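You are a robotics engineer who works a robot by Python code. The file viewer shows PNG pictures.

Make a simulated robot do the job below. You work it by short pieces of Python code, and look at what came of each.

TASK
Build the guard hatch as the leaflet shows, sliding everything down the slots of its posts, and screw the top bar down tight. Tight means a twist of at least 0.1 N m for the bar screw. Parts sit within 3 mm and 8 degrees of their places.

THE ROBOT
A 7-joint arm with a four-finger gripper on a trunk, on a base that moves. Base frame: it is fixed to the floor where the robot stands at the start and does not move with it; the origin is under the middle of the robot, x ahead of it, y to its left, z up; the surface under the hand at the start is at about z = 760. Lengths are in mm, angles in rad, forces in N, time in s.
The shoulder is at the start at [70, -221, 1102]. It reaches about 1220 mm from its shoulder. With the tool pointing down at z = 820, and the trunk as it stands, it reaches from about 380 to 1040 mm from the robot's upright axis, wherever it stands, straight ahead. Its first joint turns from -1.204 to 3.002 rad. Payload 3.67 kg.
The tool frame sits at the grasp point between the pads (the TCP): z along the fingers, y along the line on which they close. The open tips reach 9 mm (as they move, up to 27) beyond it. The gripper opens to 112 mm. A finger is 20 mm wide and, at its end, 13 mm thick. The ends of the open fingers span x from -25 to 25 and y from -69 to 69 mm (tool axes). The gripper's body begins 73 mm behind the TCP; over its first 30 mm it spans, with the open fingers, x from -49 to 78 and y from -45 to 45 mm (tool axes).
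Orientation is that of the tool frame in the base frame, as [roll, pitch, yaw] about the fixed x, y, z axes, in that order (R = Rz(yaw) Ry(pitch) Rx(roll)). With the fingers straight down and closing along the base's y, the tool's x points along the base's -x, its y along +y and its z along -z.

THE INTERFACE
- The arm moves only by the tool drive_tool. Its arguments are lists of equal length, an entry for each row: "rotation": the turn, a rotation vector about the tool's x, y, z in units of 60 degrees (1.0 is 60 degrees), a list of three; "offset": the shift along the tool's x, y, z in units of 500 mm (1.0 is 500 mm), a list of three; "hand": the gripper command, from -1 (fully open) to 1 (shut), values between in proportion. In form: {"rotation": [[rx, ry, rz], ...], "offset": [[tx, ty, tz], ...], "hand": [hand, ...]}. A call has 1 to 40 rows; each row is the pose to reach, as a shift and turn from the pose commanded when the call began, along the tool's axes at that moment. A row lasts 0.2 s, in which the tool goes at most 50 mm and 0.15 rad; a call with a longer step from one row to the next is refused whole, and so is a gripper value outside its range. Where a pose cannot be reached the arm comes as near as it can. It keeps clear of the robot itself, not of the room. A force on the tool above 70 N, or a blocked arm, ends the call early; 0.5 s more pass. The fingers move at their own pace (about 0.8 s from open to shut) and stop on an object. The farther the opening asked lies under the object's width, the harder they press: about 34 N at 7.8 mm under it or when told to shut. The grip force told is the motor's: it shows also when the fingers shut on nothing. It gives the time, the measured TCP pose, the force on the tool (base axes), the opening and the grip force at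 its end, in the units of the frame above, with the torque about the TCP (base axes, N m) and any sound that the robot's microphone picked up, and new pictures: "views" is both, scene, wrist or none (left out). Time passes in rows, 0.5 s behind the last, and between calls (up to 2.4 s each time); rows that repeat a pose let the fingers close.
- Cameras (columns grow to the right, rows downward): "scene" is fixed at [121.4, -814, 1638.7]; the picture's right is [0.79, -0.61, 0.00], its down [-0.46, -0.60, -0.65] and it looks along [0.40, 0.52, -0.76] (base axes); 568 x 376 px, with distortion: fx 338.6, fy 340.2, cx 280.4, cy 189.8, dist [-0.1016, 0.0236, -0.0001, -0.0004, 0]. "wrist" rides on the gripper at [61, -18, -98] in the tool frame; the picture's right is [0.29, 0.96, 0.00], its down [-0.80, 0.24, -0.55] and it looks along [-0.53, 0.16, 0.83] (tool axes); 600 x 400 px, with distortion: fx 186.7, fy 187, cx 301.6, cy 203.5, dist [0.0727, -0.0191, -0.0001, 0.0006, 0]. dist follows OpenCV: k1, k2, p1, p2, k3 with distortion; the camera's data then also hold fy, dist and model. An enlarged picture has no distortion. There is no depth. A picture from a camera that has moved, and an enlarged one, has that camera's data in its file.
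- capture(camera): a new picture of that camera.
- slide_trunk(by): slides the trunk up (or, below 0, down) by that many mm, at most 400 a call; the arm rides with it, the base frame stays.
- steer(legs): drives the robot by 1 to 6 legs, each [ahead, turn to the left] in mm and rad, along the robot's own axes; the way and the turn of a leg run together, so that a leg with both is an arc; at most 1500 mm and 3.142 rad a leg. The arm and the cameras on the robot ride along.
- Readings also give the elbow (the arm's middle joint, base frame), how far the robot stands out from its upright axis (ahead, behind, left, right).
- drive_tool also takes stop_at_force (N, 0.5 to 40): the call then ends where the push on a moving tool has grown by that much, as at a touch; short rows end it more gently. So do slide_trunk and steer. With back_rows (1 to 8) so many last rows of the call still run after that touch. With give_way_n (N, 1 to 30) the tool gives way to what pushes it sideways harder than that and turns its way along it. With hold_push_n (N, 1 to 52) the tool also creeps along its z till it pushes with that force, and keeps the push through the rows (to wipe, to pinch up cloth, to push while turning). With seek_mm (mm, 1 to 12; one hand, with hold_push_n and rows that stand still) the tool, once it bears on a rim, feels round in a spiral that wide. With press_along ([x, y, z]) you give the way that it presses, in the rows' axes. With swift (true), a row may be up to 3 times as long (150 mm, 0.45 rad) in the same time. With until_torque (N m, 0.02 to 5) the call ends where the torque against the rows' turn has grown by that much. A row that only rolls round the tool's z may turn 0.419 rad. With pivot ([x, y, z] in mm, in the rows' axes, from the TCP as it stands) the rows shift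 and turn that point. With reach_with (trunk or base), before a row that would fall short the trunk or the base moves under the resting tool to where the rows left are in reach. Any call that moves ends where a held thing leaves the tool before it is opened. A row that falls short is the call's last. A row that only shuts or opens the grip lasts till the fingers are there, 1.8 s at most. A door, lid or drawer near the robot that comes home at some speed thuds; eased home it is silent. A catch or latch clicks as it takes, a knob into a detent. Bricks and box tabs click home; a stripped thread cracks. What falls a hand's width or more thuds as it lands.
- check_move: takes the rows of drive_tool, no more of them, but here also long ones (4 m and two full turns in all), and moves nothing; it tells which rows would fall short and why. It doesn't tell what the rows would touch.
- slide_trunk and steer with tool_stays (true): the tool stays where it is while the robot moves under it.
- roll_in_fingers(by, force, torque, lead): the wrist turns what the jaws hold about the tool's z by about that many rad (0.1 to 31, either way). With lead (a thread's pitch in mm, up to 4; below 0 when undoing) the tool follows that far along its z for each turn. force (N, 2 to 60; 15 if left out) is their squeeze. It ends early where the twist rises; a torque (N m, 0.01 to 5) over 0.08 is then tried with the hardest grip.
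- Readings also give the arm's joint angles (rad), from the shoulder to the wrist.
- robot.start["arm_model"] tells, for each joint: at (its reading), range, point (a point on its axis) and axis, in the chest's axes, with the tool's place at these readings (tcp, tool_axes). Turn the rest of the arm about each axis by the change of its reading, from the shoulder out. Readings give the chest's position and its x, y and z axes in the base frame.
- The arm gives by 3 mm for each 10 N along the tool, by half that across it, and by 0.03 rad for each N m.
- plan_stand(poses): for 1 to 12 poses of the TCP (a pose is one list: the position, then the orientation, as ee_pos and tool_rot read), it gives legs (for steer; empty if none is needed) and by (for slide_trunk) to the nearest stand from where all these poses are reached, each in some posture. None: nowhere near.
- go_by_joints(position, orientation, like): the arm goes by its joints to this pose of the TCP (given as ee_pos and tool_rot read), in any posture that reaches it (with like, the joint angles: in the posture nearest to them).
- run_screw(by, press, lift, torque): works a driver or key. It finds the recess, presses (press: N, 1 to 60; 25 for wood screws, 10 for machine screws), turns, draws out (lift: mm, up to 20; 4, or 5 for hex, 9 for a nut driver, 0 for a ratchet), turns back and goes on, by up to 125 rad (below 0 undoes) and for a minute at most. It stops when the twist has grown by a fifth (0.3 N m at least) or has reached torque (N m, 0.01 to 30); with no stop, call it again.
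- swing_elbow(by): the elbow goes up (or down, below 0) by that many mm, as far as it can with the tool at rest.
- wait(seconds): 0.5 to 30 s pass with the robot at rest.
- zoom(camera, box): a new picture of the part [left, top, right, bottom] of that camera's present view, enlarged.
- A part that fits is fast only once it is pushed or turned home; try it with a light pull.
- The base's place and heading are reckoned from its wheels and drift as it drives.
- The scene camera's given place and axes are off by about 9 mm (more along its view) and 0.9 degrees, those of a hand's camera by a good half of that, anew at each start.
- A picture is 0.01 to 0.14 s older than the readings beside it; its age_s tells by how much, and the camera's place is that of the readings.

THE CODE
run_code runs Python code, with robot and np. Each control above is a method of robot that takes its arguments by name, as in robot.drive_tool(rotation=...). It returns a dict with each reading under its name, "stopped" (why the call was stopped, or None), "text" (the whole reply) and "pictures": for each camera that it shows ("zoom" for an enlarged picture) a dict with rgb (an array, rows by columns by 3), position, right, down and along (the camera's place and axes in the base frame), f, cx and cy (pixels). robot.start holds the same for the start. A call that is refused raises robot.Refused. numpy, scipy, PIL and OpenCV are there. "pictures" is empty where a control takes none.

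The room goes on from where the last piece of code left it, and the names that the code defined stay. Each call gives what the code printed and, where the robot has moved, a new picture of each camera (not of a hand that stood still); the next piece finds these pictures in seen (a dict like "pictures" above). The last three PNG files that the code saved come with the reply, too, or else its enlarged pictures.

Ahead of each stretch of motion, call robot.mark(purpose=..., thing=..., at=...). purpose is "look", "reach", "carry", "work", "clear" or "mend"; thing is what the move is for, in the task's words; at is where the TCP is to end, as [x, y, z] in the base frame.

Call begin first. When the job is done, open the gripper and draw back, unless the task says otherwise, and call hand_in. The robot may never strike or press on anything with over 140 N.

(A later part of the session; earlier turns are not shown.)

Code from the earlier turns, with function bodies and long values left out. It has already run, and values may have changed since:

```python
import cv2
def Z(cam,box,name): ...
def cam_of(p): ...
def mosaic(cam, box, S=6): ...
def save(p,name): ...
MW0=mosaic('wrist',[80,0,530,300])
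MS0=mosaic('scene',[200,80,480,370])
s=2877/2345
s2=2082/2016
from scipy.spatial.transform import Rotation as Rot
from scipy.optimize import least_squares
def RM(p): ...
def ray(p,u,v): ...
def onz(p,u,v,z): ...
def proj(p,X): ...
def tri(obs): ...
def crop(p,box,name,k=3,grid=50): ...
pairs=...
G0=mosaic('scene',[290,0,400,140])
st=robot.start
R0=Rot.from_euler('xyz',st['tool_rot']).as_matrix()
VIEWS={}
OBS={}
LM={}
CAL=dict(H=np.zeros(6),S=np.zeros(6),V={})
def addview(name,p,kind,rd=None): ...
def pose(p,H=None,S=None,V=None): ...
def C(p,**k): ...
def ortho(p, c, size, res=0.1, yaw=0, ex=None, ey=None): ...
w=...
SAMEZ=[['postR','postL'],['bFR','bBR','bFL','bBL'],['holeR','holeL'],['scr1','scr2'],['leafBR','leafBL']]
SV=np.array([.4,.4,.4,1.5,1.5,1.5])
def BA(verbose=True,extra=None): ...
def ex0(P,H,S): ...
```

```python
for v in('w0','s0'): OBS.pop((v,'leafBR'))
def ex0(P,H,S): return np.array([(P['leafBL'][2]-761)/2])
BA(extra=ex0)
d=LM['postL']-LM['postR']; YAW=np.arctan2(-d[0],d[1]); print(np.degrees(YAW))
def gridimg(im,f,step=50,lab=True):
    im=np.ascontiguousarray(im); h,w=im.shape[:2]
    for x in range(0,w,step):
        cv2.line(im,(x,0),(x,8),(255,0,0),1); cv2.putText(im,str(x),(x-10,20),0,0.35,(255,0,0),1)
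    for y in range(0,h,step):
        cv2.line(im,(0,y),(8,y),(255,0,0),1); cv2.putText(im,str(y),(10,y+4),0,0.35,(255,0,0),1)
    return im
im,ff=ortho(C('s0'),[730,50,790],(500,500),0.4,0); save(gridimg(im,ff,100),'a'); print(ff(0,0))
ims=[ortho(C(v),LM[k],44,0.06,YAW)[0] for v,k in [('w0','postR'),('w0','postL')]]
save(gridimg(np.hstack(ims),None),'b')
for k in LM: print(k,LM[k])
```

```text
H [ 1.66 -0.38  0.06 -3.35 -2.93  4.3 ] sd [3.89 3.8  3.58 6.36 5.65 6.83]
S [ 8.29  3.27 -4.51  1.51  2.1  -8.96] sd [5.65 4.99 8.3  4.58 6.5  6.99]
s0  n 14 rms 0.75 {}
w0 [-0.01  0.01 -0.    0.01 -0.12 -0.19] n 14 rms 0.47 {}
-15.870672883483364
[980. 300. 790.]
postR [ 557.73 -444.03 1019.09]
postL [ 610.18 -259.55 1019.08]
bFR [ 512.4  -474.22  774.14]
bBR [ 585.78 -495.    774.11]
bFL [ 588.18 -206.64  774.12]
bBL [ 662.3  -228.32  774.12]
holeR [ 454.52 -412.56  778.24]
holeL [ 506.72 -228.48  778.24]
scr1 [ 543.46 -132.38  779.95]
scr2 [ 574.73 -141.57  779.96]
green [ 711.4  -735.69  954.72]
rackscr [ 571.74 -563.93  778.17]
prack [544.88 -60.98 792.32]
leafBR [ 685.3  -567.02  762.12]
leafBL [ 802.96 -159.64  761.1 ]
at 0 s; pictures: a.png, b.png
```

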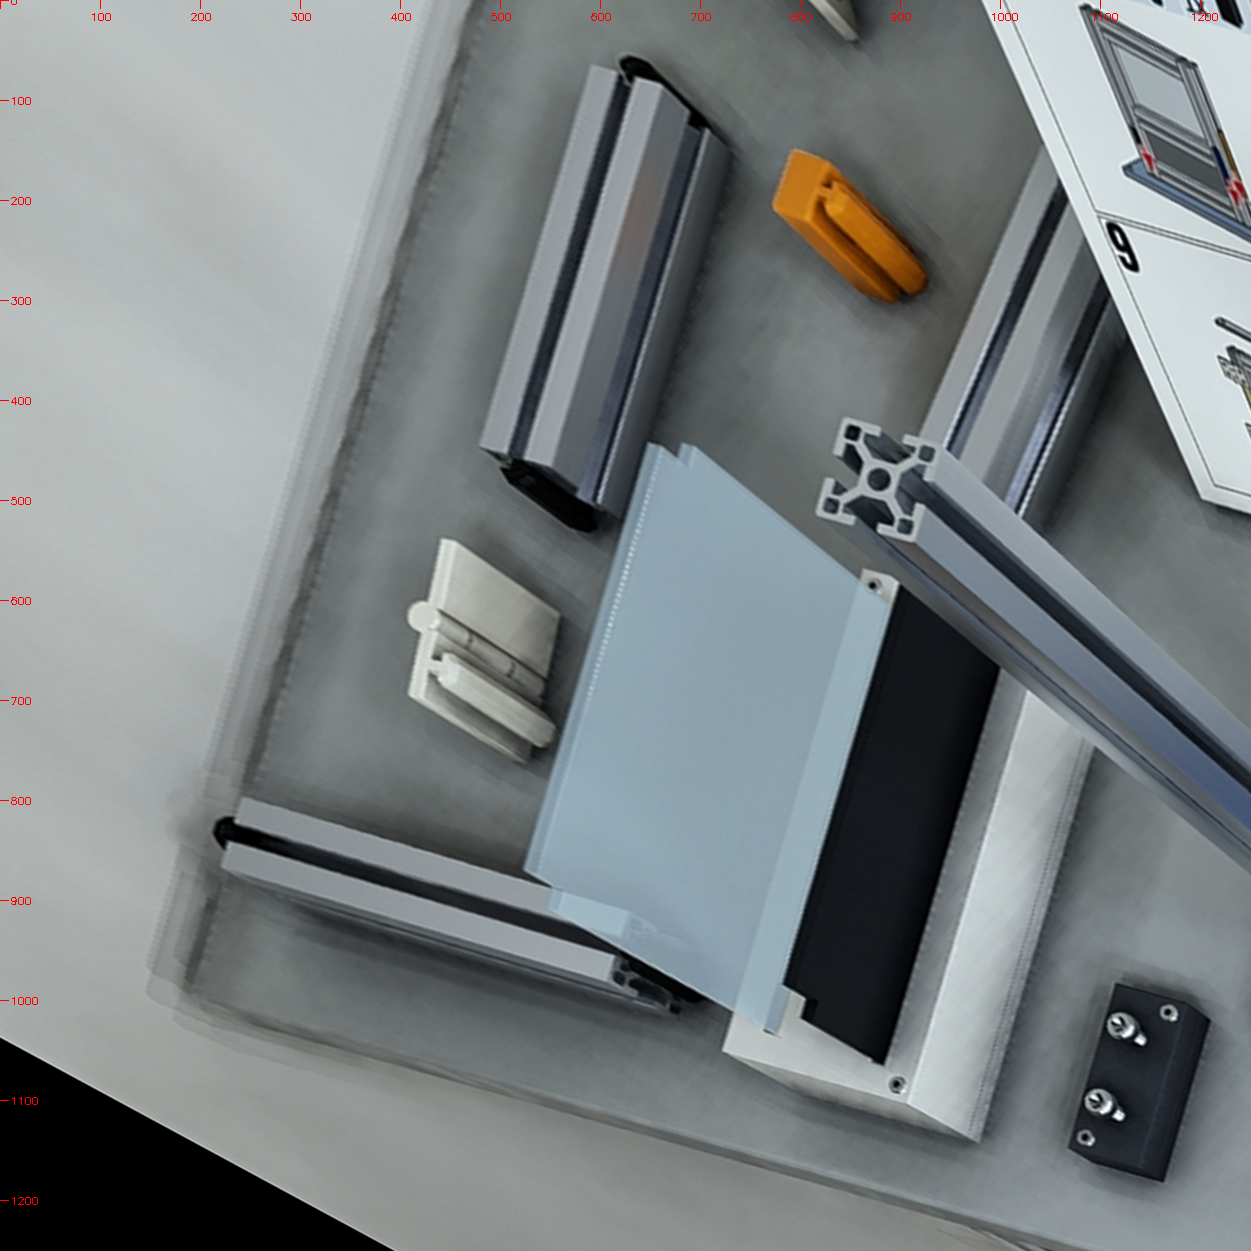

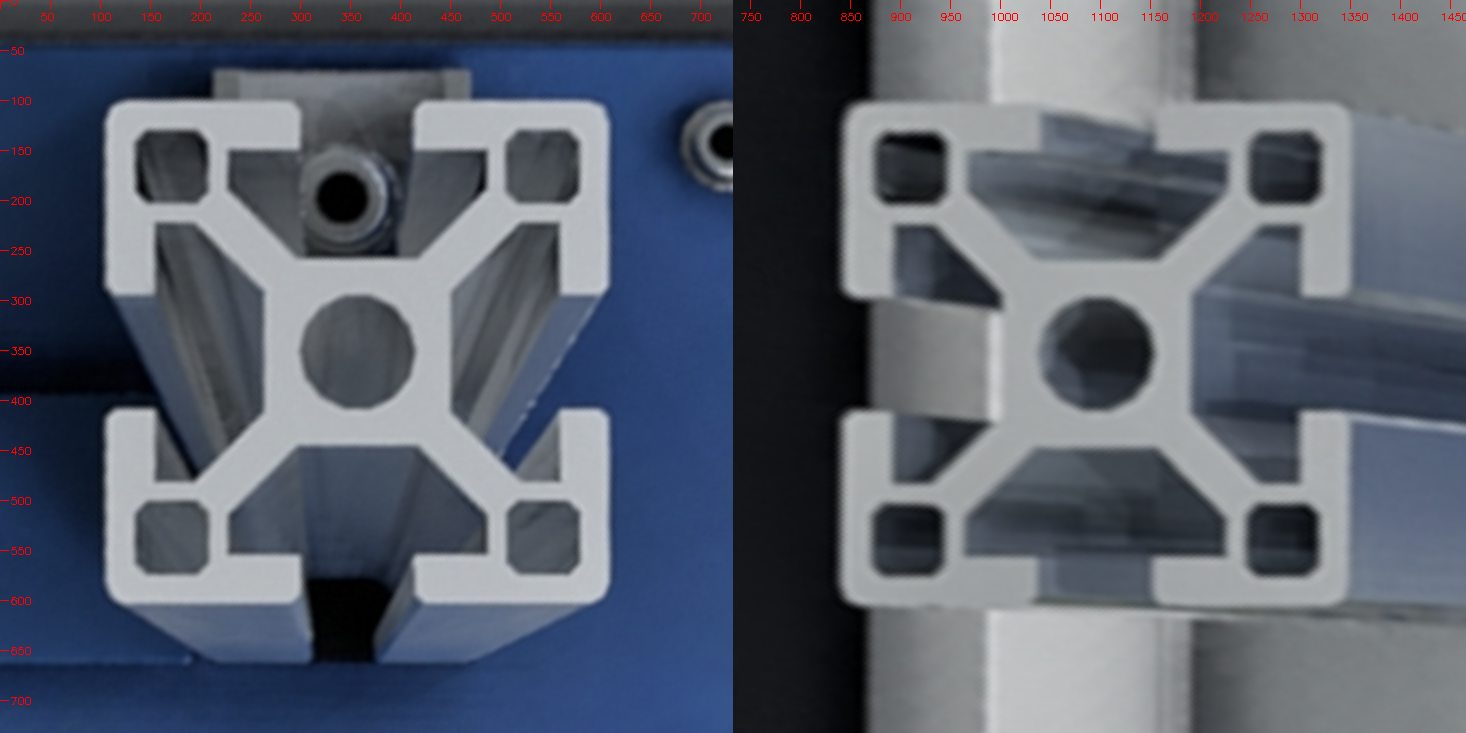

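```python
from scipy.spatial.transform import Slerp
LAST=robot.start
def Rof(r): return Rot.from_euler('xyz',r['tool_rot']).as_matrix()
def Rdown(yaw_deg):
    a=np.radians(yaw_deg); x=np.array([np.cos(a),np.sin(a),0]); z=np.array([0,0,-1.]); return np.c_[x,np.cross(z,x),z]
def hand_of(w): return float(np.clip(1-2*w/112,-1,1))
CMD=dict(p=np.array(LAST['ee_pos']),R=Rof(LAST),h=-1.0)
def rows_of(poses,base=None):
    p0,R0=(CMD['p'],CMD['R']) if base is None else base
    return dict(rotation=[(Rot.from_matrix(R0.T@R).as_rotvec()/(np.pi/3)).tolist() for p,R,h in poses],
                offset=[(R0.T@(p-p0)/500).tolist() for p,R,h in poses],hand=[float(h) for p,R,h in poses])
def check(poses):
    r=robot.check_move(**rows_of([(np.array(p,float),R,-1) for p,R in poses])); print(r['text'])
Y=np.degrees(YAW)
U=np.array([np.cos(YAW),np.sin(YAW),0]); V=np.array([-np.sin(YAW),np.cos(YAW),0]); Zv=np.array([0,0,1.])
O=(LM['postL']+LM['postR'])/2
check([([615,-150,1150],Rdown(230)),([628,140,950],Rdown(254)),([628,140,785],Rdown(254)),([628,140,1080],Rdown(254)),(O+20*V+[0,0,50],Rdown(254)),(O+20*V+[0,0,-220],Rdown(254))])
check([([873,71,950],Rdown(164)),([873,71,785],Rdown(164)),([1000,0,790],Rdown(164))])
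check([([440,-800,950],Rdown(164)),([440,-800,830],Rdown(164)),([750,-630,950],Rdown(164)),([600,-260,1260],Rdown(164))])
print(onz(C('s0'),1440,818,975),onz(C('s0'),1320,1020,830), onz(C('s0'),935,1490,862))
for u,v in [(1075,178),(940,435),(1010,520)]: print(ff(u,v))
print(tri([(C('w0'),1242*s,1383*s),(C('s0'),985*s2,70*s2)]))
```

```text
would fall short: row 1, 2 (row 1: the arm would meet the robot's body; short by 96.0 mm and 0.314 rad; another posture of the arm reaches the last pose; with reach_with the robot looks for a place from which the rows are in reach)
every row is in reach
would fall short: row 4 (row 4: the arm would meet the robot's body; short by 52.0 mm and 0.0 rad; another posture of the arm reaches the last pose; with reach_with the robot looks for a place from which the rows are in reach)
[ 746.04 -650.    975.  ] [ 736.27 -651.32  830.  ] [ 425.53 -702.28  862.  ]
[ 908.8 -130.   790. ]
[806. -76. 790.]
[ 772. -104.  790.]
(array([ 949.76, -205.46, 1024.69]), [np.float64(0.299593573931204), np.float64(0.2995935739314626)])
at 0 s; pictures: scene, wrist
```

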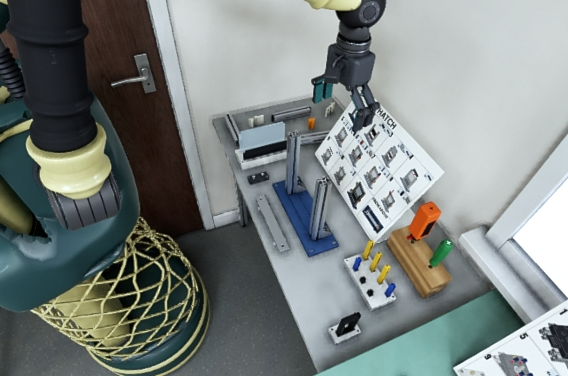

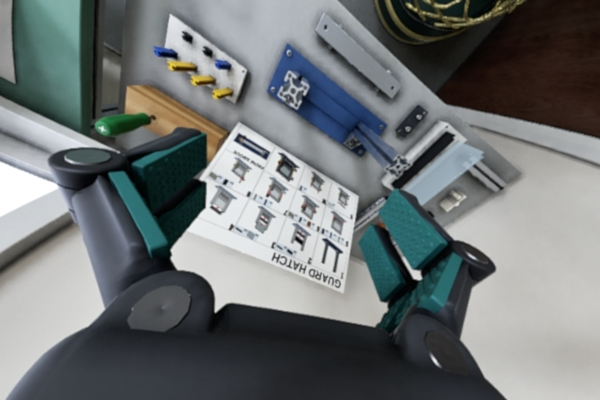

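```python
def tr(R): return Rot.from_matrix(R).as_euler('xyz').tolist()
for path in [[([605,-330,1090],Rdown(210)),([610,-200,1060],Rdown(230)),([620,-50,1000],Rdown(254)),([628,140,950],Rdown(254)),([628,140,785],Rdown(254))],
  [([605,-330,1090],Rdown(210)),([610,-200,1060],Rdown(230)),([620,-50,1060],Rdown(254))],
  [([600,-330,1130],Rdown(254))],[([600,-260,1100],Rdown(254))],[([600,-260,1150],Rdown(254))],[([600,-260,1200],Rdown(254))],[([600,-260,1100],Rdown(164))],
  [([700,-200,1100],Rdown(164))],[([700,-100,1000],Rdown(164)),([650,100,900],Rdown(164))]]:
    print([list(p) for p,R in path]); check(path)
poses=[[628,140,785]+tr(Rdown(254)),[628,140,1000]+tr(Rdown(254)),[873,71,785]+tr(Rdown(164)),[985,-30,790]+tr(Rdown(164)),[600,-260,1230]+tr(Rdown(164)),[425,-700,830]+tr(Rdown(164)),[590,-330,800]+tr(Rdown(254)),[590,-330,1150]+tr(Rdown(254)),[455,-320,780]+tr(Rdown(254))]
print(robot.plan_stand(poses=poses)['text'])
f=robot.capture(camera='scene')['pictures']['scene']; save(cv2.resize(f['rgb'],None,fx=2.5,fy=2.5,interpolation=cv2.INTER_CUBIC),'a')
```

```text
[[605, -330, 1090], [610, -200, 1060], [620, -50, 1000], [628, 140, 950], [628, 140, 785]]
every row is in reach
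[[605, -330, 1090], [610, -200, 1060], [620, -50, 1060]]
every row is in reach
[[600, -330, 1130]]
every row is in reach
[[600, -260, 1100]]
every row is in reach
[[600, -260, 1150]]
every row is in reach
[[600, -260, 1200]]
would fall short: row 1 (row 1: the arm would meet the robot's body; short by 43.0 mm and 0.332 rad; another posture of the arm reaches the last pose; with reach_with the robot looks for a place from which the rows are in reach)
[[600, -260, 1100]]
every row is in reach
[[700, -200, 1100]]
every row is in reach
[[700, -100, 1000], [650, 100, 900]]
every row is in reach
legs: [[0.0, 0.785], [106.1, 0.0], [0.0, -0.524]]
by: 100.0
at 0 s; pictures: scene, wrist, a.png
```

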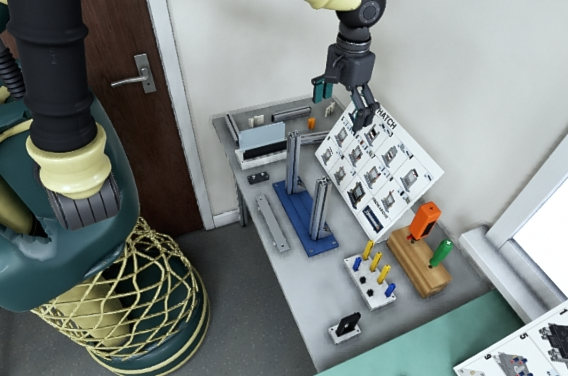

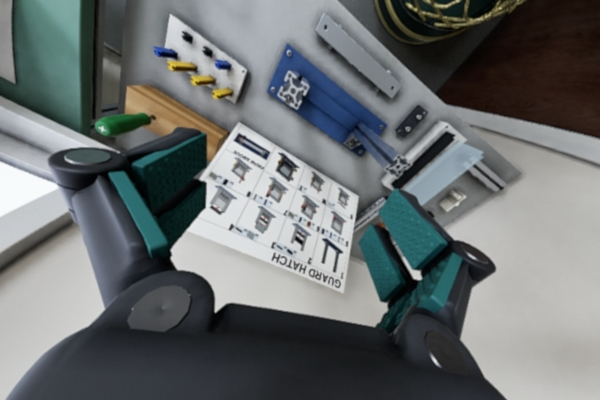

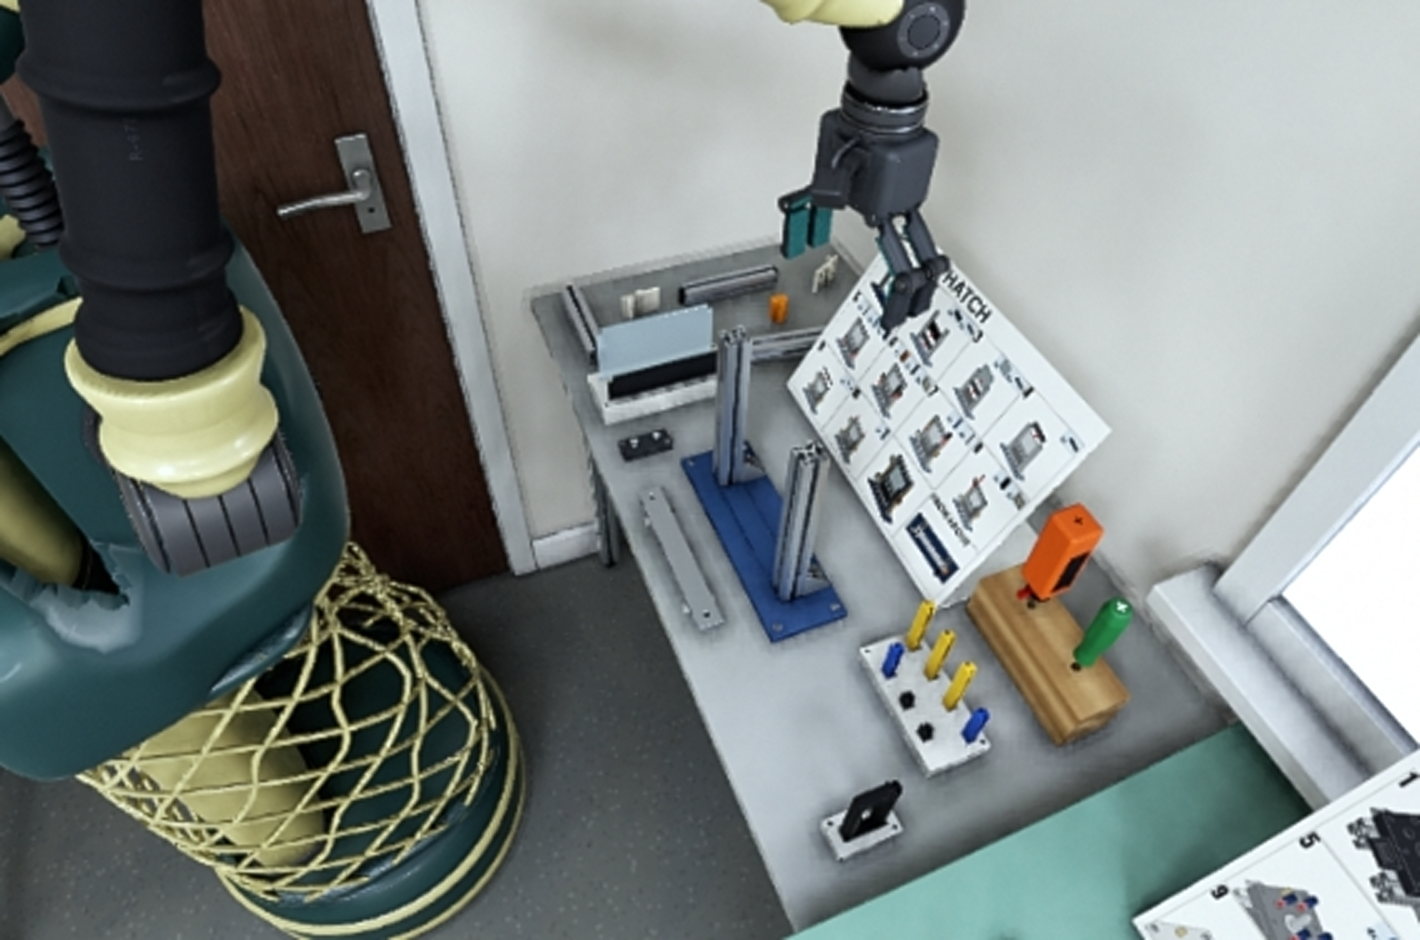

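```python
LOG=[]
def smooth_path(wps,start=None,vmax=42,wmax=0.125,rad=60,acc=0.34,hand=None):
    # wps: list of (pos,R,hand) ; rounded corners, eased speed
    p0,R0,h0=(CMD['p'],CMD['R'],CMD['h']) if start is None else start
    P=[np.array(p0,float)];Rs=[R0];Hs=[h0]
    for w in wps:
        P.append(np.array(w[0],float)); Rs.append(Rs[-1] if w[1] is None else w[1]); Hs.append(Hs[-1] if len(w)<3 or w[2] is None else w[2])
    n=len(P)-1; sl=Slerp(np.arange(n+1),Rot.from_matrix(np.array(Rs)))
    L=[max(np.linalg.norm(P[i+1]-P[i]),1e-6) for i in range(n)]
    rads=[rad]*(n+1) if np.isscalar(rad) else [0]+list(rad)+[0]
    ts=np.linspace(0,n,n*300+1); pts=[]
    for t in ts:
        i=min(int(t),n-1); q=P[i]+(P[i+1]-P[i])*(t-i)
        j=int(round(t))
        if 0<j<n:
            r=min(rads[j],L[j-1]/2,L[j]/2); sgn=(t-j)*(L[j-1] if t<j else L[j])
            if r>0 and abs(sgn)<r:
                a=P[j]+(P[j-1]-P[j])*r/L[j-1]; b=P[j]+(P[j+1]-P[j])*r/L[j]; k=(sgn+r)/(2*r)
                q=(1-k)**2*a+2*k*(1-k)*P[j]+k*k*b
        pts.append(q)
    pts=np.array(pts); rr=sl(ts)
    da=(rr[:-1].inv()*rr[1:]).magnitude()
    ds=np.maximum(np.linalg.norm(np.diff(pts,axis=0),axis=1)/vmax,da/wmax)+1e-9
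    S=np.r_[0,np.cumsum(ds)]; T=S[-1]
    N=max(1,int(np.ceil(T)))
    while True:
        k=np.arange(1,N+1); v=np.minimum(1,np.minimum(k*acc,(N+1-k)*acc))
        if v.sum()>=T: break
        N+=1
    sv=np.cumsum(v)/v.sum()*T; tt=np.clip(np.interp(sv,S,ts),0,n)
    out=[(np.array([np.interp(t,ts,pts[:,c]) for c in range(3)]),sl([t])[0].as_matrix(),float(np.interp(t,np.arange(n+1),Hs))) for t in tt]
    return out
def report(r):
    e=np.array(r['ee_pos'])-CMD['p']; a=Rot.from_matrix(Rof(r)@CMD['R'].T).as_rotvec()*1e3
    print('t',r['clock'],'pos',np.array(r['ee_pos']),'err',e,'aerr',a,'F',r['ft_force'],'M',r['moment'],'w',r['width'],'gf',r['grasp_force'],'| stopped:',r['stopped'])
    for k in r:
        if k not in robot.start and k not in('pictures',): print('  ',k,':',r[k])
def run(poses,quiet=False,**kw):
    global LAST
    r=robot.drive_tool(**rows_of(poses),**kw); LAST=r
    CMD.update(p=poses[-1][0].copy(),R=poses[-1][1].copy(),h=poses[-1][2])
    if not quiet: report(r)
    LOG.append((CMD['p'].copy(),CMD['R'].copy(),{k:v for k,v in r.items() if k!='pictures'}))
    if r['stopped']: sync()
    return r
def sync(): CMD.update(p=np.array(LAST['ee_pos']),R=Rof(LAST))
def move(wps,chk=True,hold=0,kw={},**k):
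    ps=smooth_path(wps,**k); ps=ps+[ps[-1]]*hold
    assert len(ps)<=40,len(ps)
    if chk:
        t=robot.check_move(**rows_of(ps))['text']
        if 'every row is in reach' not in t: raise RuntimeError(t)
    return run(ps,**kw)
robot.mark(purpose='reach',thing='first rail',at=[628,145,783])
r=move([([600,-250,1105],Rdown(232),hand_of(80))])
print(r['text'])
w=robot.capture(camera='wrist')['pictures']['wrist']
print(Rof(r).T@(w['position']-np.array(r['ee_pos'])), RM(w)@Rof(r))
def shot(name,box=(0,0,600,330)):
    return addview(name,mosaic('wrist',box),'w',LAST)
W1=shot('w1'); save(W1,'w1'); print(W1['rgb'].shape)
```

```text
t 2.5 pos [ 599.1 -250.7 1105.3] err [-0.9 -0.7  0.3] aerr [ 2.73 -1.38  1.02] F [0.7, 0.4, -0.6] M [-0.02, -0.01, 0.01] w 79.9 gf 0.1 | stopped: None
   joints allow a turn about the tool's z of : [0.873, -2.967]
clock: 2.5
ee_pos: [599.1, -250.7, 1105.3]
tool_rot: [3.141, 0.003, -2.233]
ft_force: [0.7, 0.4, -0.6]
moment: [-0.02, -0.01, 0.01]
width: 79.9
grasp_force: 0.1
joint angles: [2.944, -0.005, -0.065, 2.068, 0.026, -0.876, -0.986]
elbow: [208.1, -218.3, 1607.9]
joints allow a turn about the tool's z of: [0.873, -2.967]
trunk travel left (down, up): [-550.0, 290.0]
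robot x, y, heading: [0.2, 4.0, -0.001]
stands out: [661.0, 280.0, 300.0, 333.0]
chest position: [0.2, -0.0, 1101.8]
chest axes: [[1.0, -0.0001, -0.0002], [0.0001, 1.0, 0.0], [0.0002, 0.0, 1.0]]
[ 61.92 -19.03 -97.3 ] [[ 0.29  0.96  0.  ]
 [-0.8   0.24 -0.55]
 [-0.53  0.16  0.83]]
(2291, 3580, 3)
at 2 s; pictures: scene, wrist, 143_zoom.png, 144_zoom.png, 145_zoom.png
```

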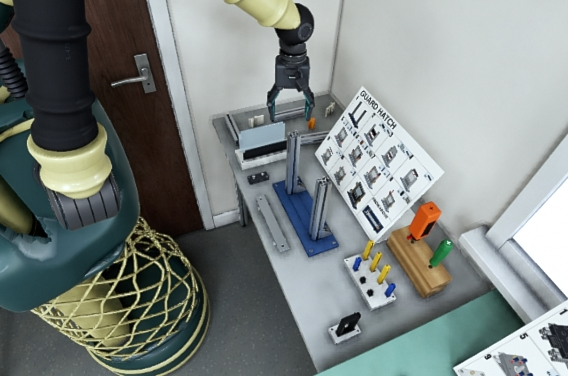

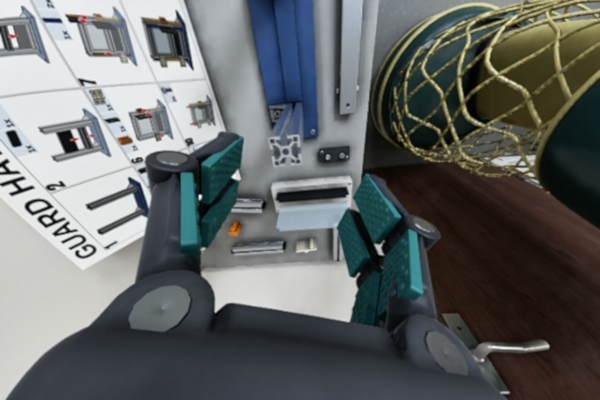

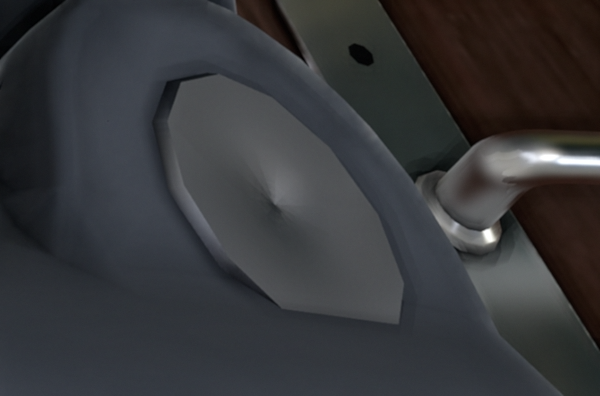

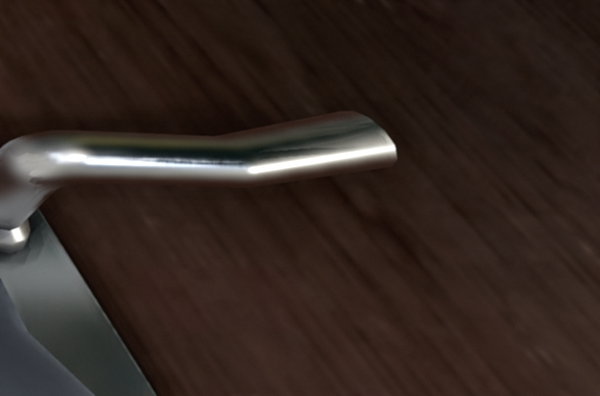

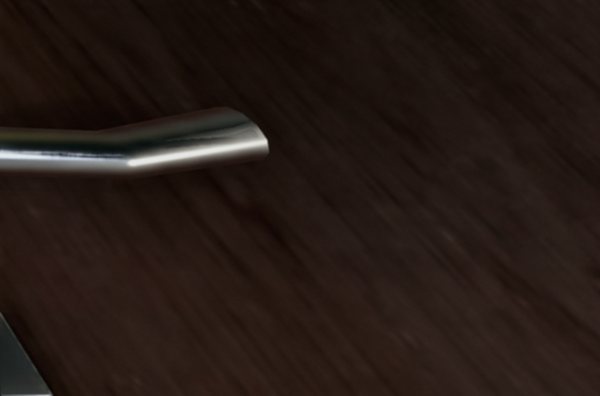

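```python
S1=addview('s1',mosaic('scene',[200,75,480,370]),'s')
def gray(im): return cv2.cvtColor(im,cv2.COLOR_RGB2GRAY).astype(np.float32)
def peak(m):
    _,mx,_,(x,y)=cv2.minMaxLoc(m)
    if 0<x<m.shape[1]-1 and 0<y<m.shape[0]-1:
        dx=(m[y,x-1]-m[y,x+1])/(2*(m[y,x-1]-2*m[y,x]+m[y,x+1])); dy=(m[y-1,x]-m[y+1,x])/(2*(m[y-1,x]-2*m[y,x]+m[y+1,x]))
        return x+dx,y+dy,mx
    return x,y,-1
def inview(p,X,m=10):
    c=RM(p)@(X-p['position'])
    if c[2]<10: return False
    u,v=proj(p,X)[0]; h,w=p['rgb'].shape[:2]; return m<u<w-m and m<v<h-m
TPL={}
def mktpl(k,view,size,res,ex=None,ey=None,yaw=None):
    p=C(view); o,d=ray(p,*OBS[view,k][:2]); X=o+d*np.dot(LM[k]-o,d)
    im,_=ortho(p,X,size,res,YAW if yaw is None else yaw,ex,ey); TPL[k]=dict(im=gray(im),size=size,res=res,ex=ex,ey=ey,mask=None)
def track(k,view,search=8,thr=0.75,sig=0.7,store=True):
    T=TPL[k]; p=C(view)
    if not inview(p,LM[k],25): return None
    im,f=ortho(p,LM[k],T['size']+2*search,T['res'],YAW,T['ex'],T['ey'])
    g=gray(im)
    if T.get('pre'): g=T['pre'](im)
    m=cv2.matchTemplate(g,T['im'],cv2.TM_CCOEFF_NORMED); x,y,sc=peak(m)
    if sc<thr: return None
    X=f(x+(T['im'].shape[1]-1)/2,y+(T['im'].shape[0]-1)/2); u,v=proj(p,X)[0]
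    if store: OBS[view,k]=(u,v,sig)
    return X,sc
# leaflet plane
BL=LM['leafBL'].copy(); TLc=np.array([949.8,-205.5,1024.7]); lx=-V; ly=(BL-TLc); ly-=lx*np.dot(ly,lx); Lh=np.linalg.norm(ly); ly/=Lh
im,ff=ortho(C('s1'),TLc+lx*215+ly*Lh/2,(440,Lh+10),0.25,ex=lx,ey=ly)
pts=cv2.goodFeaturesToTrack(cv2.GaussianBlur(gray(im),(0,0),5),60,0.02,130,blockSize=41)
n=0
for (x,y), in pts:
    if not(70<x<im.shape[1]-90 and 60<y<im.shape[0]-70): continue
    k='L%d'%n; n+=1; LM[k]=ff(x,y); OBS['s1',k]=(*proj(C('s1'),LM[k])[0],0.5); mktpl(k,'s1',26,0.2,lx,ly)
LEAF=['L%d'%i for i in range(n)]
for v in('w0','w1'):
    print(v,sum(track(k,v,12,0.8,0.5) is not None for k in LEAF),'of',n)
for k in LEAF:
    if sum((v,k) in OBS for v in VIEWS)<2: OBS.pop(('s1',k))
# post top template
def postmask(res=0.1,size=34):
    n=int(size/res)|1; ss=4; N=n*ss; m=np.zeros((N,N),np.uint8); c=(N-1)/2
    T=lambda P:np.round((np.array(P)/res*ss+c)*16).astype(np.int32)
    cv2.fillPoly(m,[T([(-15,-14.2),(-14.2,-15),(14.2,-15),(15,-14.2),(15,14.2),(14.2,15),(-14.2,15),(-15,14.2)])],255,shift=4)
    for a in range(4):
        Q=np.linalg.matrix_power(np.array([[0,-1],[1,0]]),a)
        cv2.fillPoly(m,[T(np.array(SLOT)@Q)],0,shift=4)
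        cv2.fillPoly(m,[T(np.array([(9.6,8.8),(12.4,8.8),(13.2,9.6),(13.2,12.4),(12.4,13.2),(9.6,13.2),(8.8,12.4),(8.8,9.6)])@Q)],0,shift=4)
    cv2.circle(m,(int(c*16),int(c*16)),int(3.4/res*ss*16),0,-1,shift=4)
    return cv2.resize(m,(n,n),interpolation=cv2.INTER_AREA).astype(np.float32)
SLOT=[(-3.4,16),(-3.4,12),(-7.75,12),(-7.75,9.7),(-3.55,5.5),(3.55,5.5),(7.75,9.7),(7.75,12),(3.4,12),(3.4,16)]
PM=cv2.GaussianBlur(postmask(),(0,0),2)
for k in('postL','postR'):
    TPL[k]=dict(im=PM,size=34,res=0.1,ex=None,ey=None)
    for v in('w0','w1','s1'): print(k,v,track(k,v,8,0.4,0.6))
    OBS.pop(('s0',k))
crop(W1,[1250,350,2300,1650],'a',1.3,100)
```

```text
w0 51 of 54
w1 27 of 54
postL w0 (array([ 610.95, -259.63, 1019.08]), 0.7225884199142456)
postL w1 (array([ 611.69, -259.81, 1019.08]), 0.8176512122154236)
postL s1 (array([ 609.44, -259.48, 1019.08]), 0.7887505292892456)
postR w0 (array([ 558.71, -443.75, 1019.09]), 0.913032054901123)
postR w1 None
postR s1 (array([ 557.19, -443.64, 1019.09]), 0.7882146239280701)
at 2 s; pictures: a.png
```

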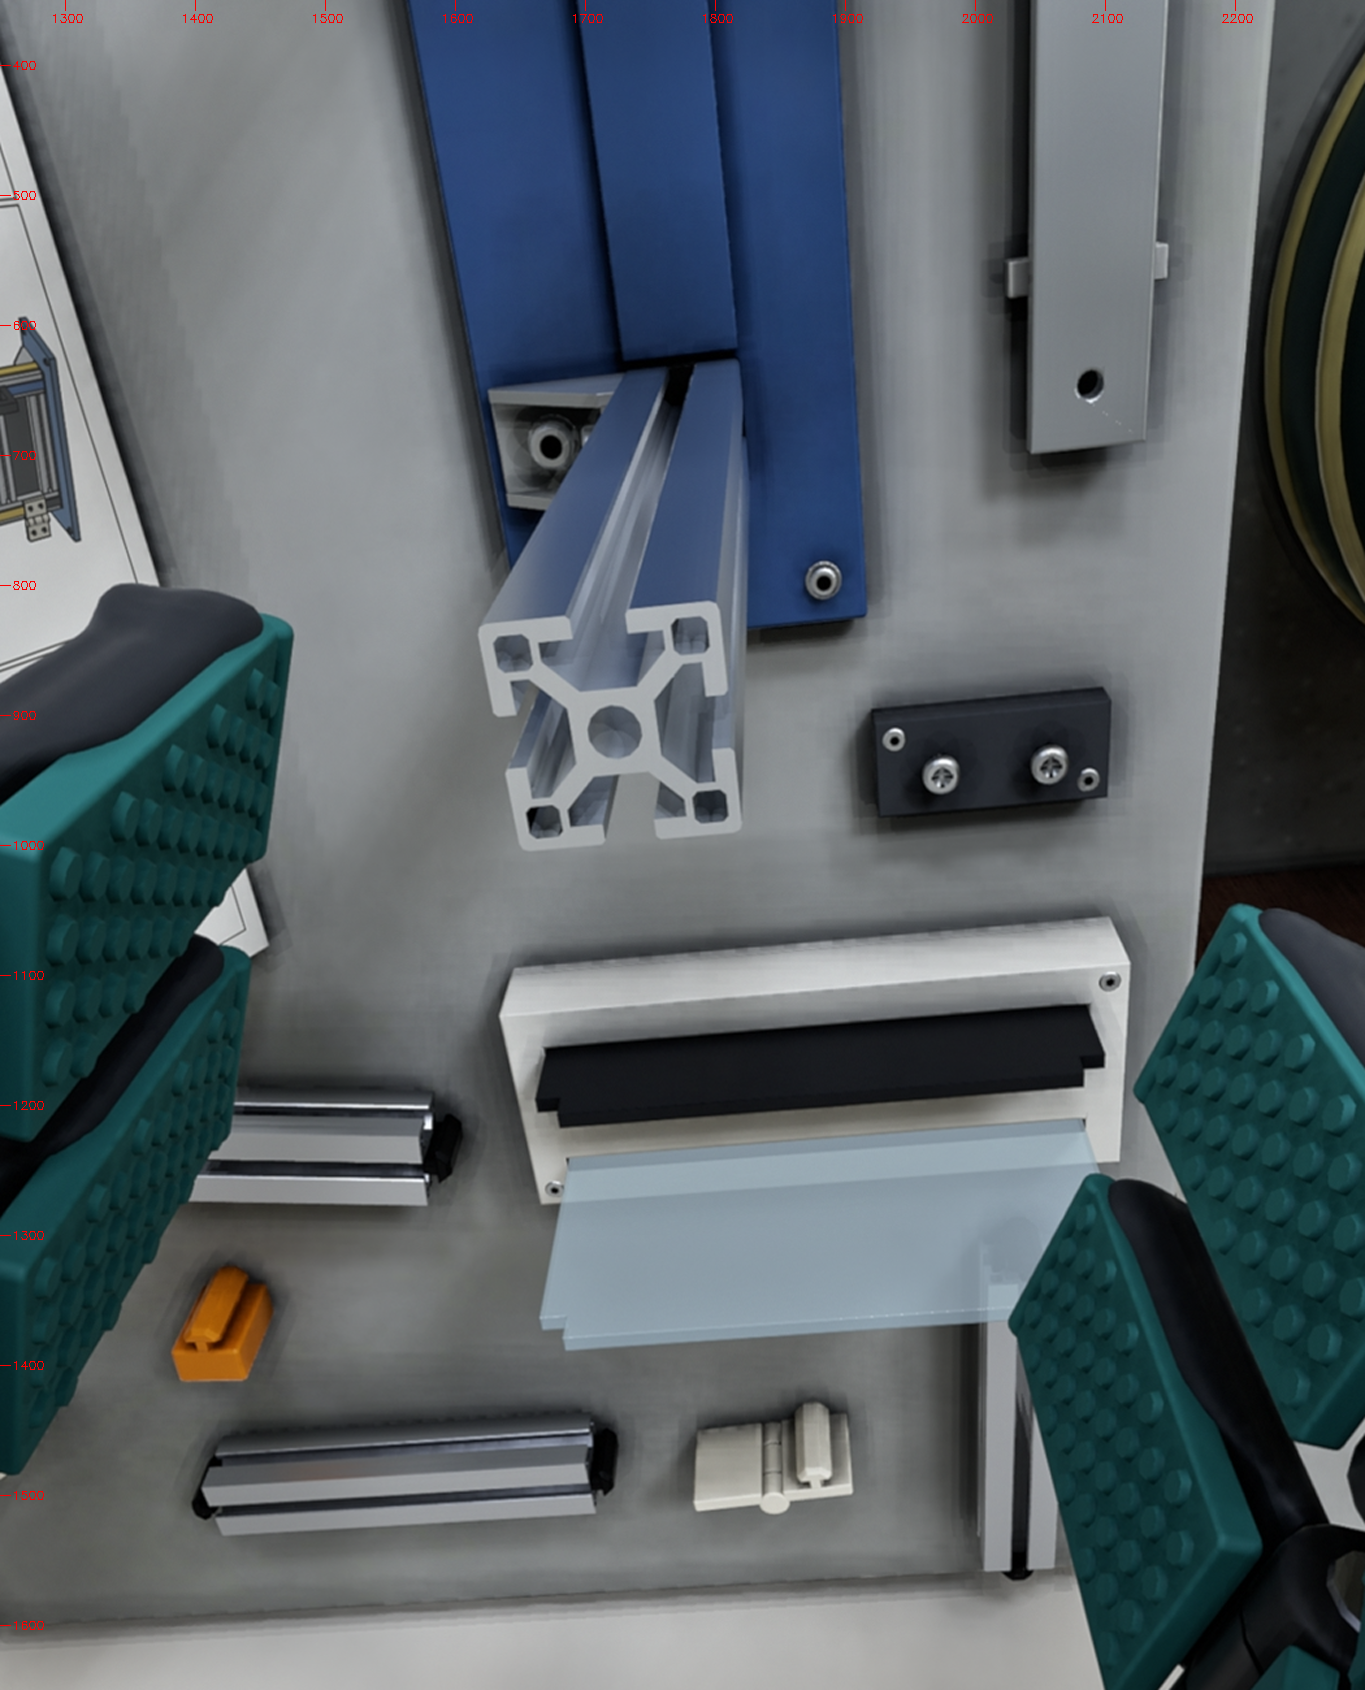

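```python
def disc_tpl(r,size,res=0.1):
    n=int(size/res)|1; yy,xx=np.mgrid[:n,:n]; d=np.hypot(xx-(n-1)/2,yy-(n-1)/2)*res
    return cv2.GaussianBlur((d>r).astype(np.float32)*255,(0,0),3)
for k in('bFR','bBR','bFL','bBL'): TPL[k]=dict(im=disc_tpl(2.0,6.0),size=6.0,res=0.1,ex=None,ey=None)
for k in('rackscr','prack'): TPL[k]=dict(im=disc_tpl(1.4,4.6),size=4.6,res=0.1,ex=None,ey=None)
for k in('holeR','holeL'): TPL[k]=dict(im=disc_tpl(3.3,10),size=10,res=0.1,ex=None,ey=None)
def addlm(k,obs,tpl=None,sig=1.0):
    for v,u_,v_ in obs: OBS[v,k]=(u_,v_,sig)
    LM[k],e=tri([(C(v),u_,v_) for v,u_,v_ in obs]); 
    if tpl: TPL[k]=dict(im=disc_tpl(*tpl),size=tpl[1],res=0.1,ex=None,ey=None)
    return LM[k],e
c1=lambda x,y:('w1',1250+x/1.3,350+y/1.3)
cw=lambda x,y:('w0',1700+x/2,560+y/2)
cs=lambda x,y:('s0',150+x/2.5,150+y/2.5)
print(addlm('sbA',[c1(894,740),cw(301,371),('s0',420*s2,605*s2)],(1.3,4.4)))
print(addlm('sbB',[c1(1089,780),cw(572,180),('s0',318*s2,609*s2)],(1.3,4.4)))
print(addlm('prack2',[c1(554,1189),cs(981,621)],(1.4,4.6)))
print(addlm('pin1',[c1(774,1504),cw(944,1229),cs(539,290)]))
print(addlm('clA',[c1(565,1349),cs(943,361)]))
print(addlm('clB',[cw(1231,689),cs(306,511)]))
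print(addlm('raA',[c1(984,1570),cw(1359,1085),cs(172,258)],sig=1.5))
print(addlm('raB',[c1(1054,1567),cw(1478,1000),cs(66,280)],sig=1.5))
OBS['w1','scr1']=(*c1(1050,766)[1:],1.5); OBS['w1','scr2']=(*c1(941,776)[1:],1.5)
SOCK=['bFR','bBR','bFL','bBL','rackscr','prack','prack2','holeR','holeL','sbA','sbB']
for k in SOCK:
    for v in('w0','w1','s0'):
        q=track(k,v,3.5,0.7,0.7); print(k,v,None if q is None else (np.round(q[0]-LM[k],1).tolist(),round(q[1],2)),end='; ')
    print()
SAMEZ=[['postR','postL'],['bFR','bBR','bFL','bBL'],['holeR','holeL'],['scr1','scr2'],['sbA','sbB'],['prack','prack2'],['raA','raB'],['clA','clB']]
def ex1(P,H,S):
    d=P['postL']-P['postR']; d/=np.linalg.norm(d)
    return np.array([np.dot((P['postL']+P['postR'])/2-(P['bFR']+P['bBR']+P['bFL']+P['bBL'])/4,d)/0.3])
so=BA(extra=ex1)
for k in LM:
    if k[0]!='L': print(k,LM[k])
print(np.linalg.norm(LM['postR']-LM['postL']),np.linalg.norm(LM['holeR']-LM['holeL']))
save(np.zeros((8,8,3),np.uint8),'a')
```

```text
(array([ 583.96, -156.76,  775.08]), [np.float64(1.724369069683018), np.float64(1.160290669384798), np.float64(0.9080102257766279)])
(array([ 532.8 , -123.26,  775.61]), [np.float64(1.8595037703915407), np.float64(1.2517868495399584), np.float64(0.9111560518762026)])
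(array([740.84, -58.18, 797.89]), [np.float64(1.3654248598551306), np.float64(1.3654248598549892)])
(array([727.37, 118.89, 798.91]), [np.float64(2.9326664587372284), np.float64(2.172750740127571), np.float64(0.914631570411162)])
(array([726.32, -59.61, 886.32]), [np.float64(1.4969234190634988), np.float64(1.4969234190634952)])
(array([575.87, -11.43, 885.02]), [np.float64(0.7036232231028013), np.float64(0.7036232231027707)])
(array([661.93, 201.67, 789.03]), [np.float64(3.353427045332536), np.float64(2.5379054426405183), np.float64(0.8675182812157906)])
(array([633.02, 209.32, 790.07]), [np.float64(3.2526799343112134), np.float64(2.425857366882129), np.float64(0.8509210395257288)])
bFR w0 ([0.3, -0.1, 0.0], 0.9); bFR w1 None; bFR s0 ([1.1, 1.3, 0.0], 0.88); 
bBR w0 ([0.8, -0.3, 0.0], 0.91); bBR w1 None; bBR s0 ([1.0, 1.0, 0.0], 0.91); 
bFL w0 ([0.6, 1.2, 0.0], 0.94); bFL w1 ([1.0, -2.0, 0.0], 0.92); bFL s0 ([1.0, 2.0, 0.0], 0.91); 
bBL w0 ([0.4, 1.5, 0.0], 0.96); bBL w1 None; bBL s0 None; 
rackscr w0 ([0.3, -0.4, 0.0], 0.97); rackscr w1 None; rackscr s0 ([0.3, 0.5, 0.0], 0.97); 
prack w0 ([-0.2, 0.4, 0.0], 0.98); prack w1 None; prack s0 ([0.5, 0.6, 0.0], 0.96); 
prack2 w0 None; prack2 w1 ([0.9, -0.8, 0.0], 0.98); prack2 s0 ([-0.6, 2.1, 0.0], 0.96); 
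holeR w0 ([0.2, -0.3, 0.0], 0.95); holeR w1 None; holeR s0 ([0.1, 0.1, 0.0], 0.94); 
holeL w0 ([0.1, 0.0, 0.0], 0.96); holeL w1 ([1.0, -2.8, 0.0], 0.95); holeL s0 ([0.1, 0.4, 0.0], 0.98); 
sbA w0 ([0.3, 1.5, 0.0], 0.99); sbA w1 ([0.7, -1.5, 0.0], 0.98); sbA s0 ([-0.7, 1.4, 0.0], 0.97); 
sbB w0 ([0.2, 1.5, 0.0], 0.98); sbB w1 ([0.9, -2.0, 0.0], 0.97); sbB s0 ([-0.7, 1.2, 0.0], 0.92); 
H [ 3.92 -1.03 -0.61 -8.03 -9.22 -1.24] sd [1.26 2.33 3.25 1.8  4.13 5.74]
S [  4.03   4.01  -9.84   0.8    8.37 -14.2 ] sd [4.07 3.21 5.02 1.63 4.65 5.38]
s0  n 20 rms 1.05 {'bBL': 4.2}
s1  n 53 rms 0.10 {}
w0 [ 0.01  0.04 -0.02 -0.95 -0.58  1.03] n 71 rms 0.22 {}
w1 [-0.01 -0.03  0.02  0.25  0.71 -1.22] n 39 rms 0.25 {}
postR [ 559.42 -443.96 1017.16]
postL [ 611.39 -258.87 1017.19]
bFR [ 515.04 -476.49  773.35]
bBR [ 589.16 -497.41  773.34]
bFL [ 590.55 -207.59  773.36]
bBL [ 664.71 -228.97  773.34]
holeR [ 456.6  -414.99  775.48]
holeL [ 508.57 -230.14  775.51]
scr1 [ 544.97 -134.38  778.06]
scr2 [ 576.33 -143.33  778.07]
green [ 715.15 -739.31  954.71]
rackscr [ 574.85 -566.99  776.63]
prack [545.91 -63.98 791.93]
leafBR [ 685.3  -567.02  762.12]
leafBL [ 804.79 -161.89  761.65]
sbA [ 586.07 -156.16  771.51]
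sbB [ 534.61 -122.7   771.51]
prack2 [746.27 -53.28 791.93]
pin1 [728.31 117.48 798.96]
clA [729.25 -57.35 884.01]
clB [576.21 -13.59 884.02]
raA [662.68 199.37 788.87]
raB [633.97 207.97 788.87]
192.25169065492548 192.01816495708644
at 2 s; pictures: a.png
```

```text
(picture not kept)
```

```python
OBS.pop(('s0','bBL'),None); LM.pop('leafBR',None)
addview('g0',G0,'s'); G1=addview('g1',mosaic('scene',[250,10,340,125]),'s')
def draw(p,segs,col=(255,0,0),k=1,off=(0,0),im=None,th=1):
    for a,b in segs:
        q=(proj(p,np.array([a,b]))-off+0.5)*k-0.5
        cv2.line(im,tuple(np.round(q[0]*16).astype(int).tolist()),tuple(np.round(q[1]*16).astype(int).tolist()),col,th,cv2.LINE_AA,4)
    return im
def boxsegs(o,R,lo,hi):
    import itertools
    c={s_:o+R@np.where(s_,hi,lo) for s_ in itertools.product([0,1],repeat=3)}
    return [(c[a],c[b]) for a in c for b in c if a<b and sum(x!=y for x,y in zip(a,b))==1]
def overlay(view,center,half,segl,k=2,cols=[(255,0,0),(0,255,0),(0,128,255),(255,255,0)]):
    p=C(view) if isinstance(view,str) else view
    c=proj(p,center)[0]; dist=(RM(p)@(center-p['position']))[2]; h=np.array([half,half] if np.isscalar(half) else half)*p['f']/dist
    l,t=np.round(c-h).astype(int); M=np.array([[k,0,(0.5-l)*k-0.5],[0,k,(0.5-t)*k-0.5]],float)
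    im=cv2.warpAffine(p['rgb'],M,(int(2*h[0]*k),int(2*h[1]*k)),flags=cv2.INTER_CUBIC)
    for i,sg in enumerate(segl): draw(p,sg,cols[i%len(cols)],k,(l,t),im)
    return im
def hcat(ims):
    H=max(i.shape[0] for i in ims); return np.hstack([np.pad(i,((0,H-i.shape[0]),(0,4),(0,0))) for i in ims])
ims=[]
for g,w in(('g0','w0'),('g1','w1')):
    p=C(w); Rt=p['Rt']
    ims.append(overlay(g,p['tcp']+Rt@[20,0,-90],(85,125),[boxsegs(p['position'],RM(p).T,[-13,-13,-26],[13,13,0]),boxsegs(p['tcp'],Rt,[-33,-45,-140],[33,45,-73]),boxsegs(p['tcp'],Rt,[-25,-56 if g=='g0' else -40,-30],[25,56 if g=='g0' else 40,9])],1.2))
save(hcat(ims),'a')
print(C('w0')['Rt'].T@(C('w0')['position']-C('w0')['tcp']))
check([([632,100,950],Rdown(253.3)),([630,144,783],Rdown(253.3))])
check([([700,-150,1000],Rdown(200)),([873,71,790],Rdown(164))])
```

```text
[ 65.   -17.31 -98.15]
every row is in reach
every row is in reach
at 2 s; pictures: scene, wrist, a.png
```

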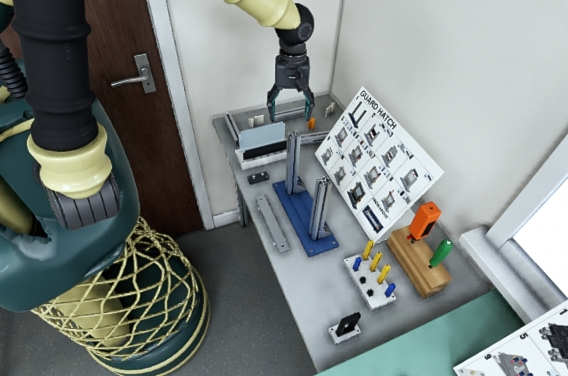

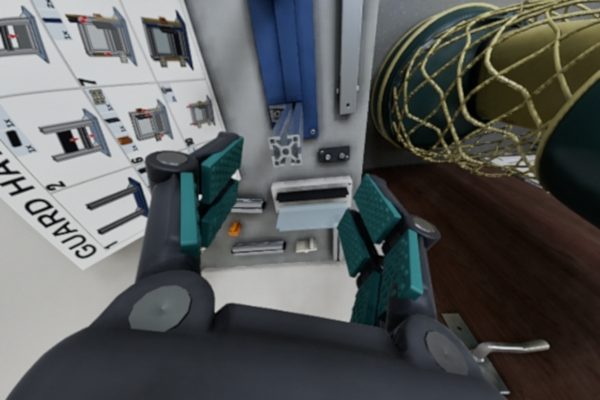

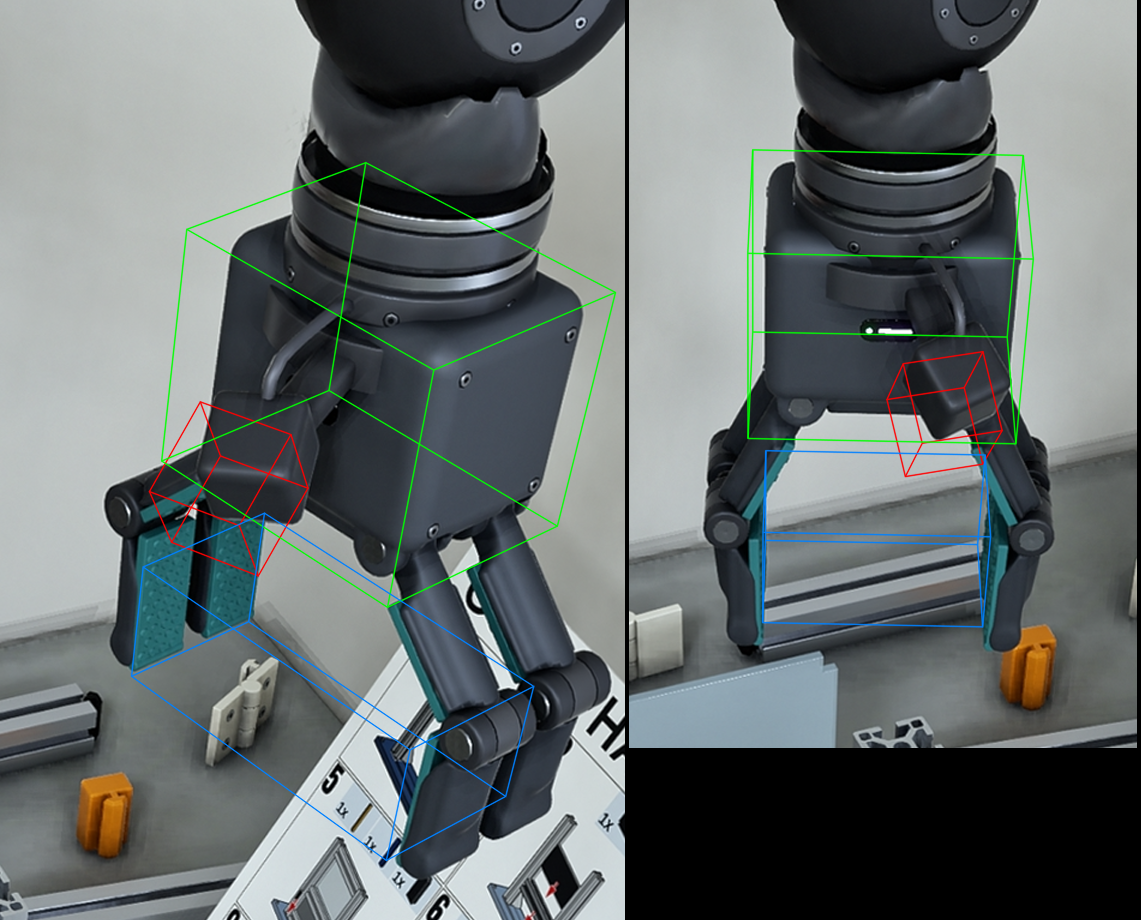

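```python
fa=(LM['raA']+LM['raB'])/2; ya=np.radians(-16.5); dA=np.array([-np.sin(ya),np.cos(ya),0])
gA=fa-dA*(80.5-19); print(gA)
r=move([([612,20,1020],Rdown(246),hand_of(66)),([gA[0],gA[1],860],Rdown(253.5),hand_of(56))],rad=110)
W2=shot('w2',(80,0,520,320))
w=W2; print(Rof(r).T@(w['position']-np.array(r['ee_pos'])),r['joint angles'],r['elbow'])
save(cv2.resize(W2['rgb'],None,fx=0.5,fy=0.5,interpolation=cv2.INTER_AREA),'a')
```

```text
[630.86 144.7  788.87]
t 6.1 pos [628.2 146.7 859.9] err [-2.66  2.   -0.1 ] aerr [ 1.98  3.16 -0.22] F [1.0, -0.5, -0.6] M [0.01, 0.0, 0.03] w 56.6 gf 0.0 | stopped: None
   joints allow a turn about the tool's z of : [0.0, -3.142]
[ 63.06 -17.75 -96.53] [2.426, -0.26, 0.546, 1.827, -0.309, -0.6, -0.449] [416.6, -72.3, 1458.4]
at 6 s; pictures: scene, wrist, a.png
```

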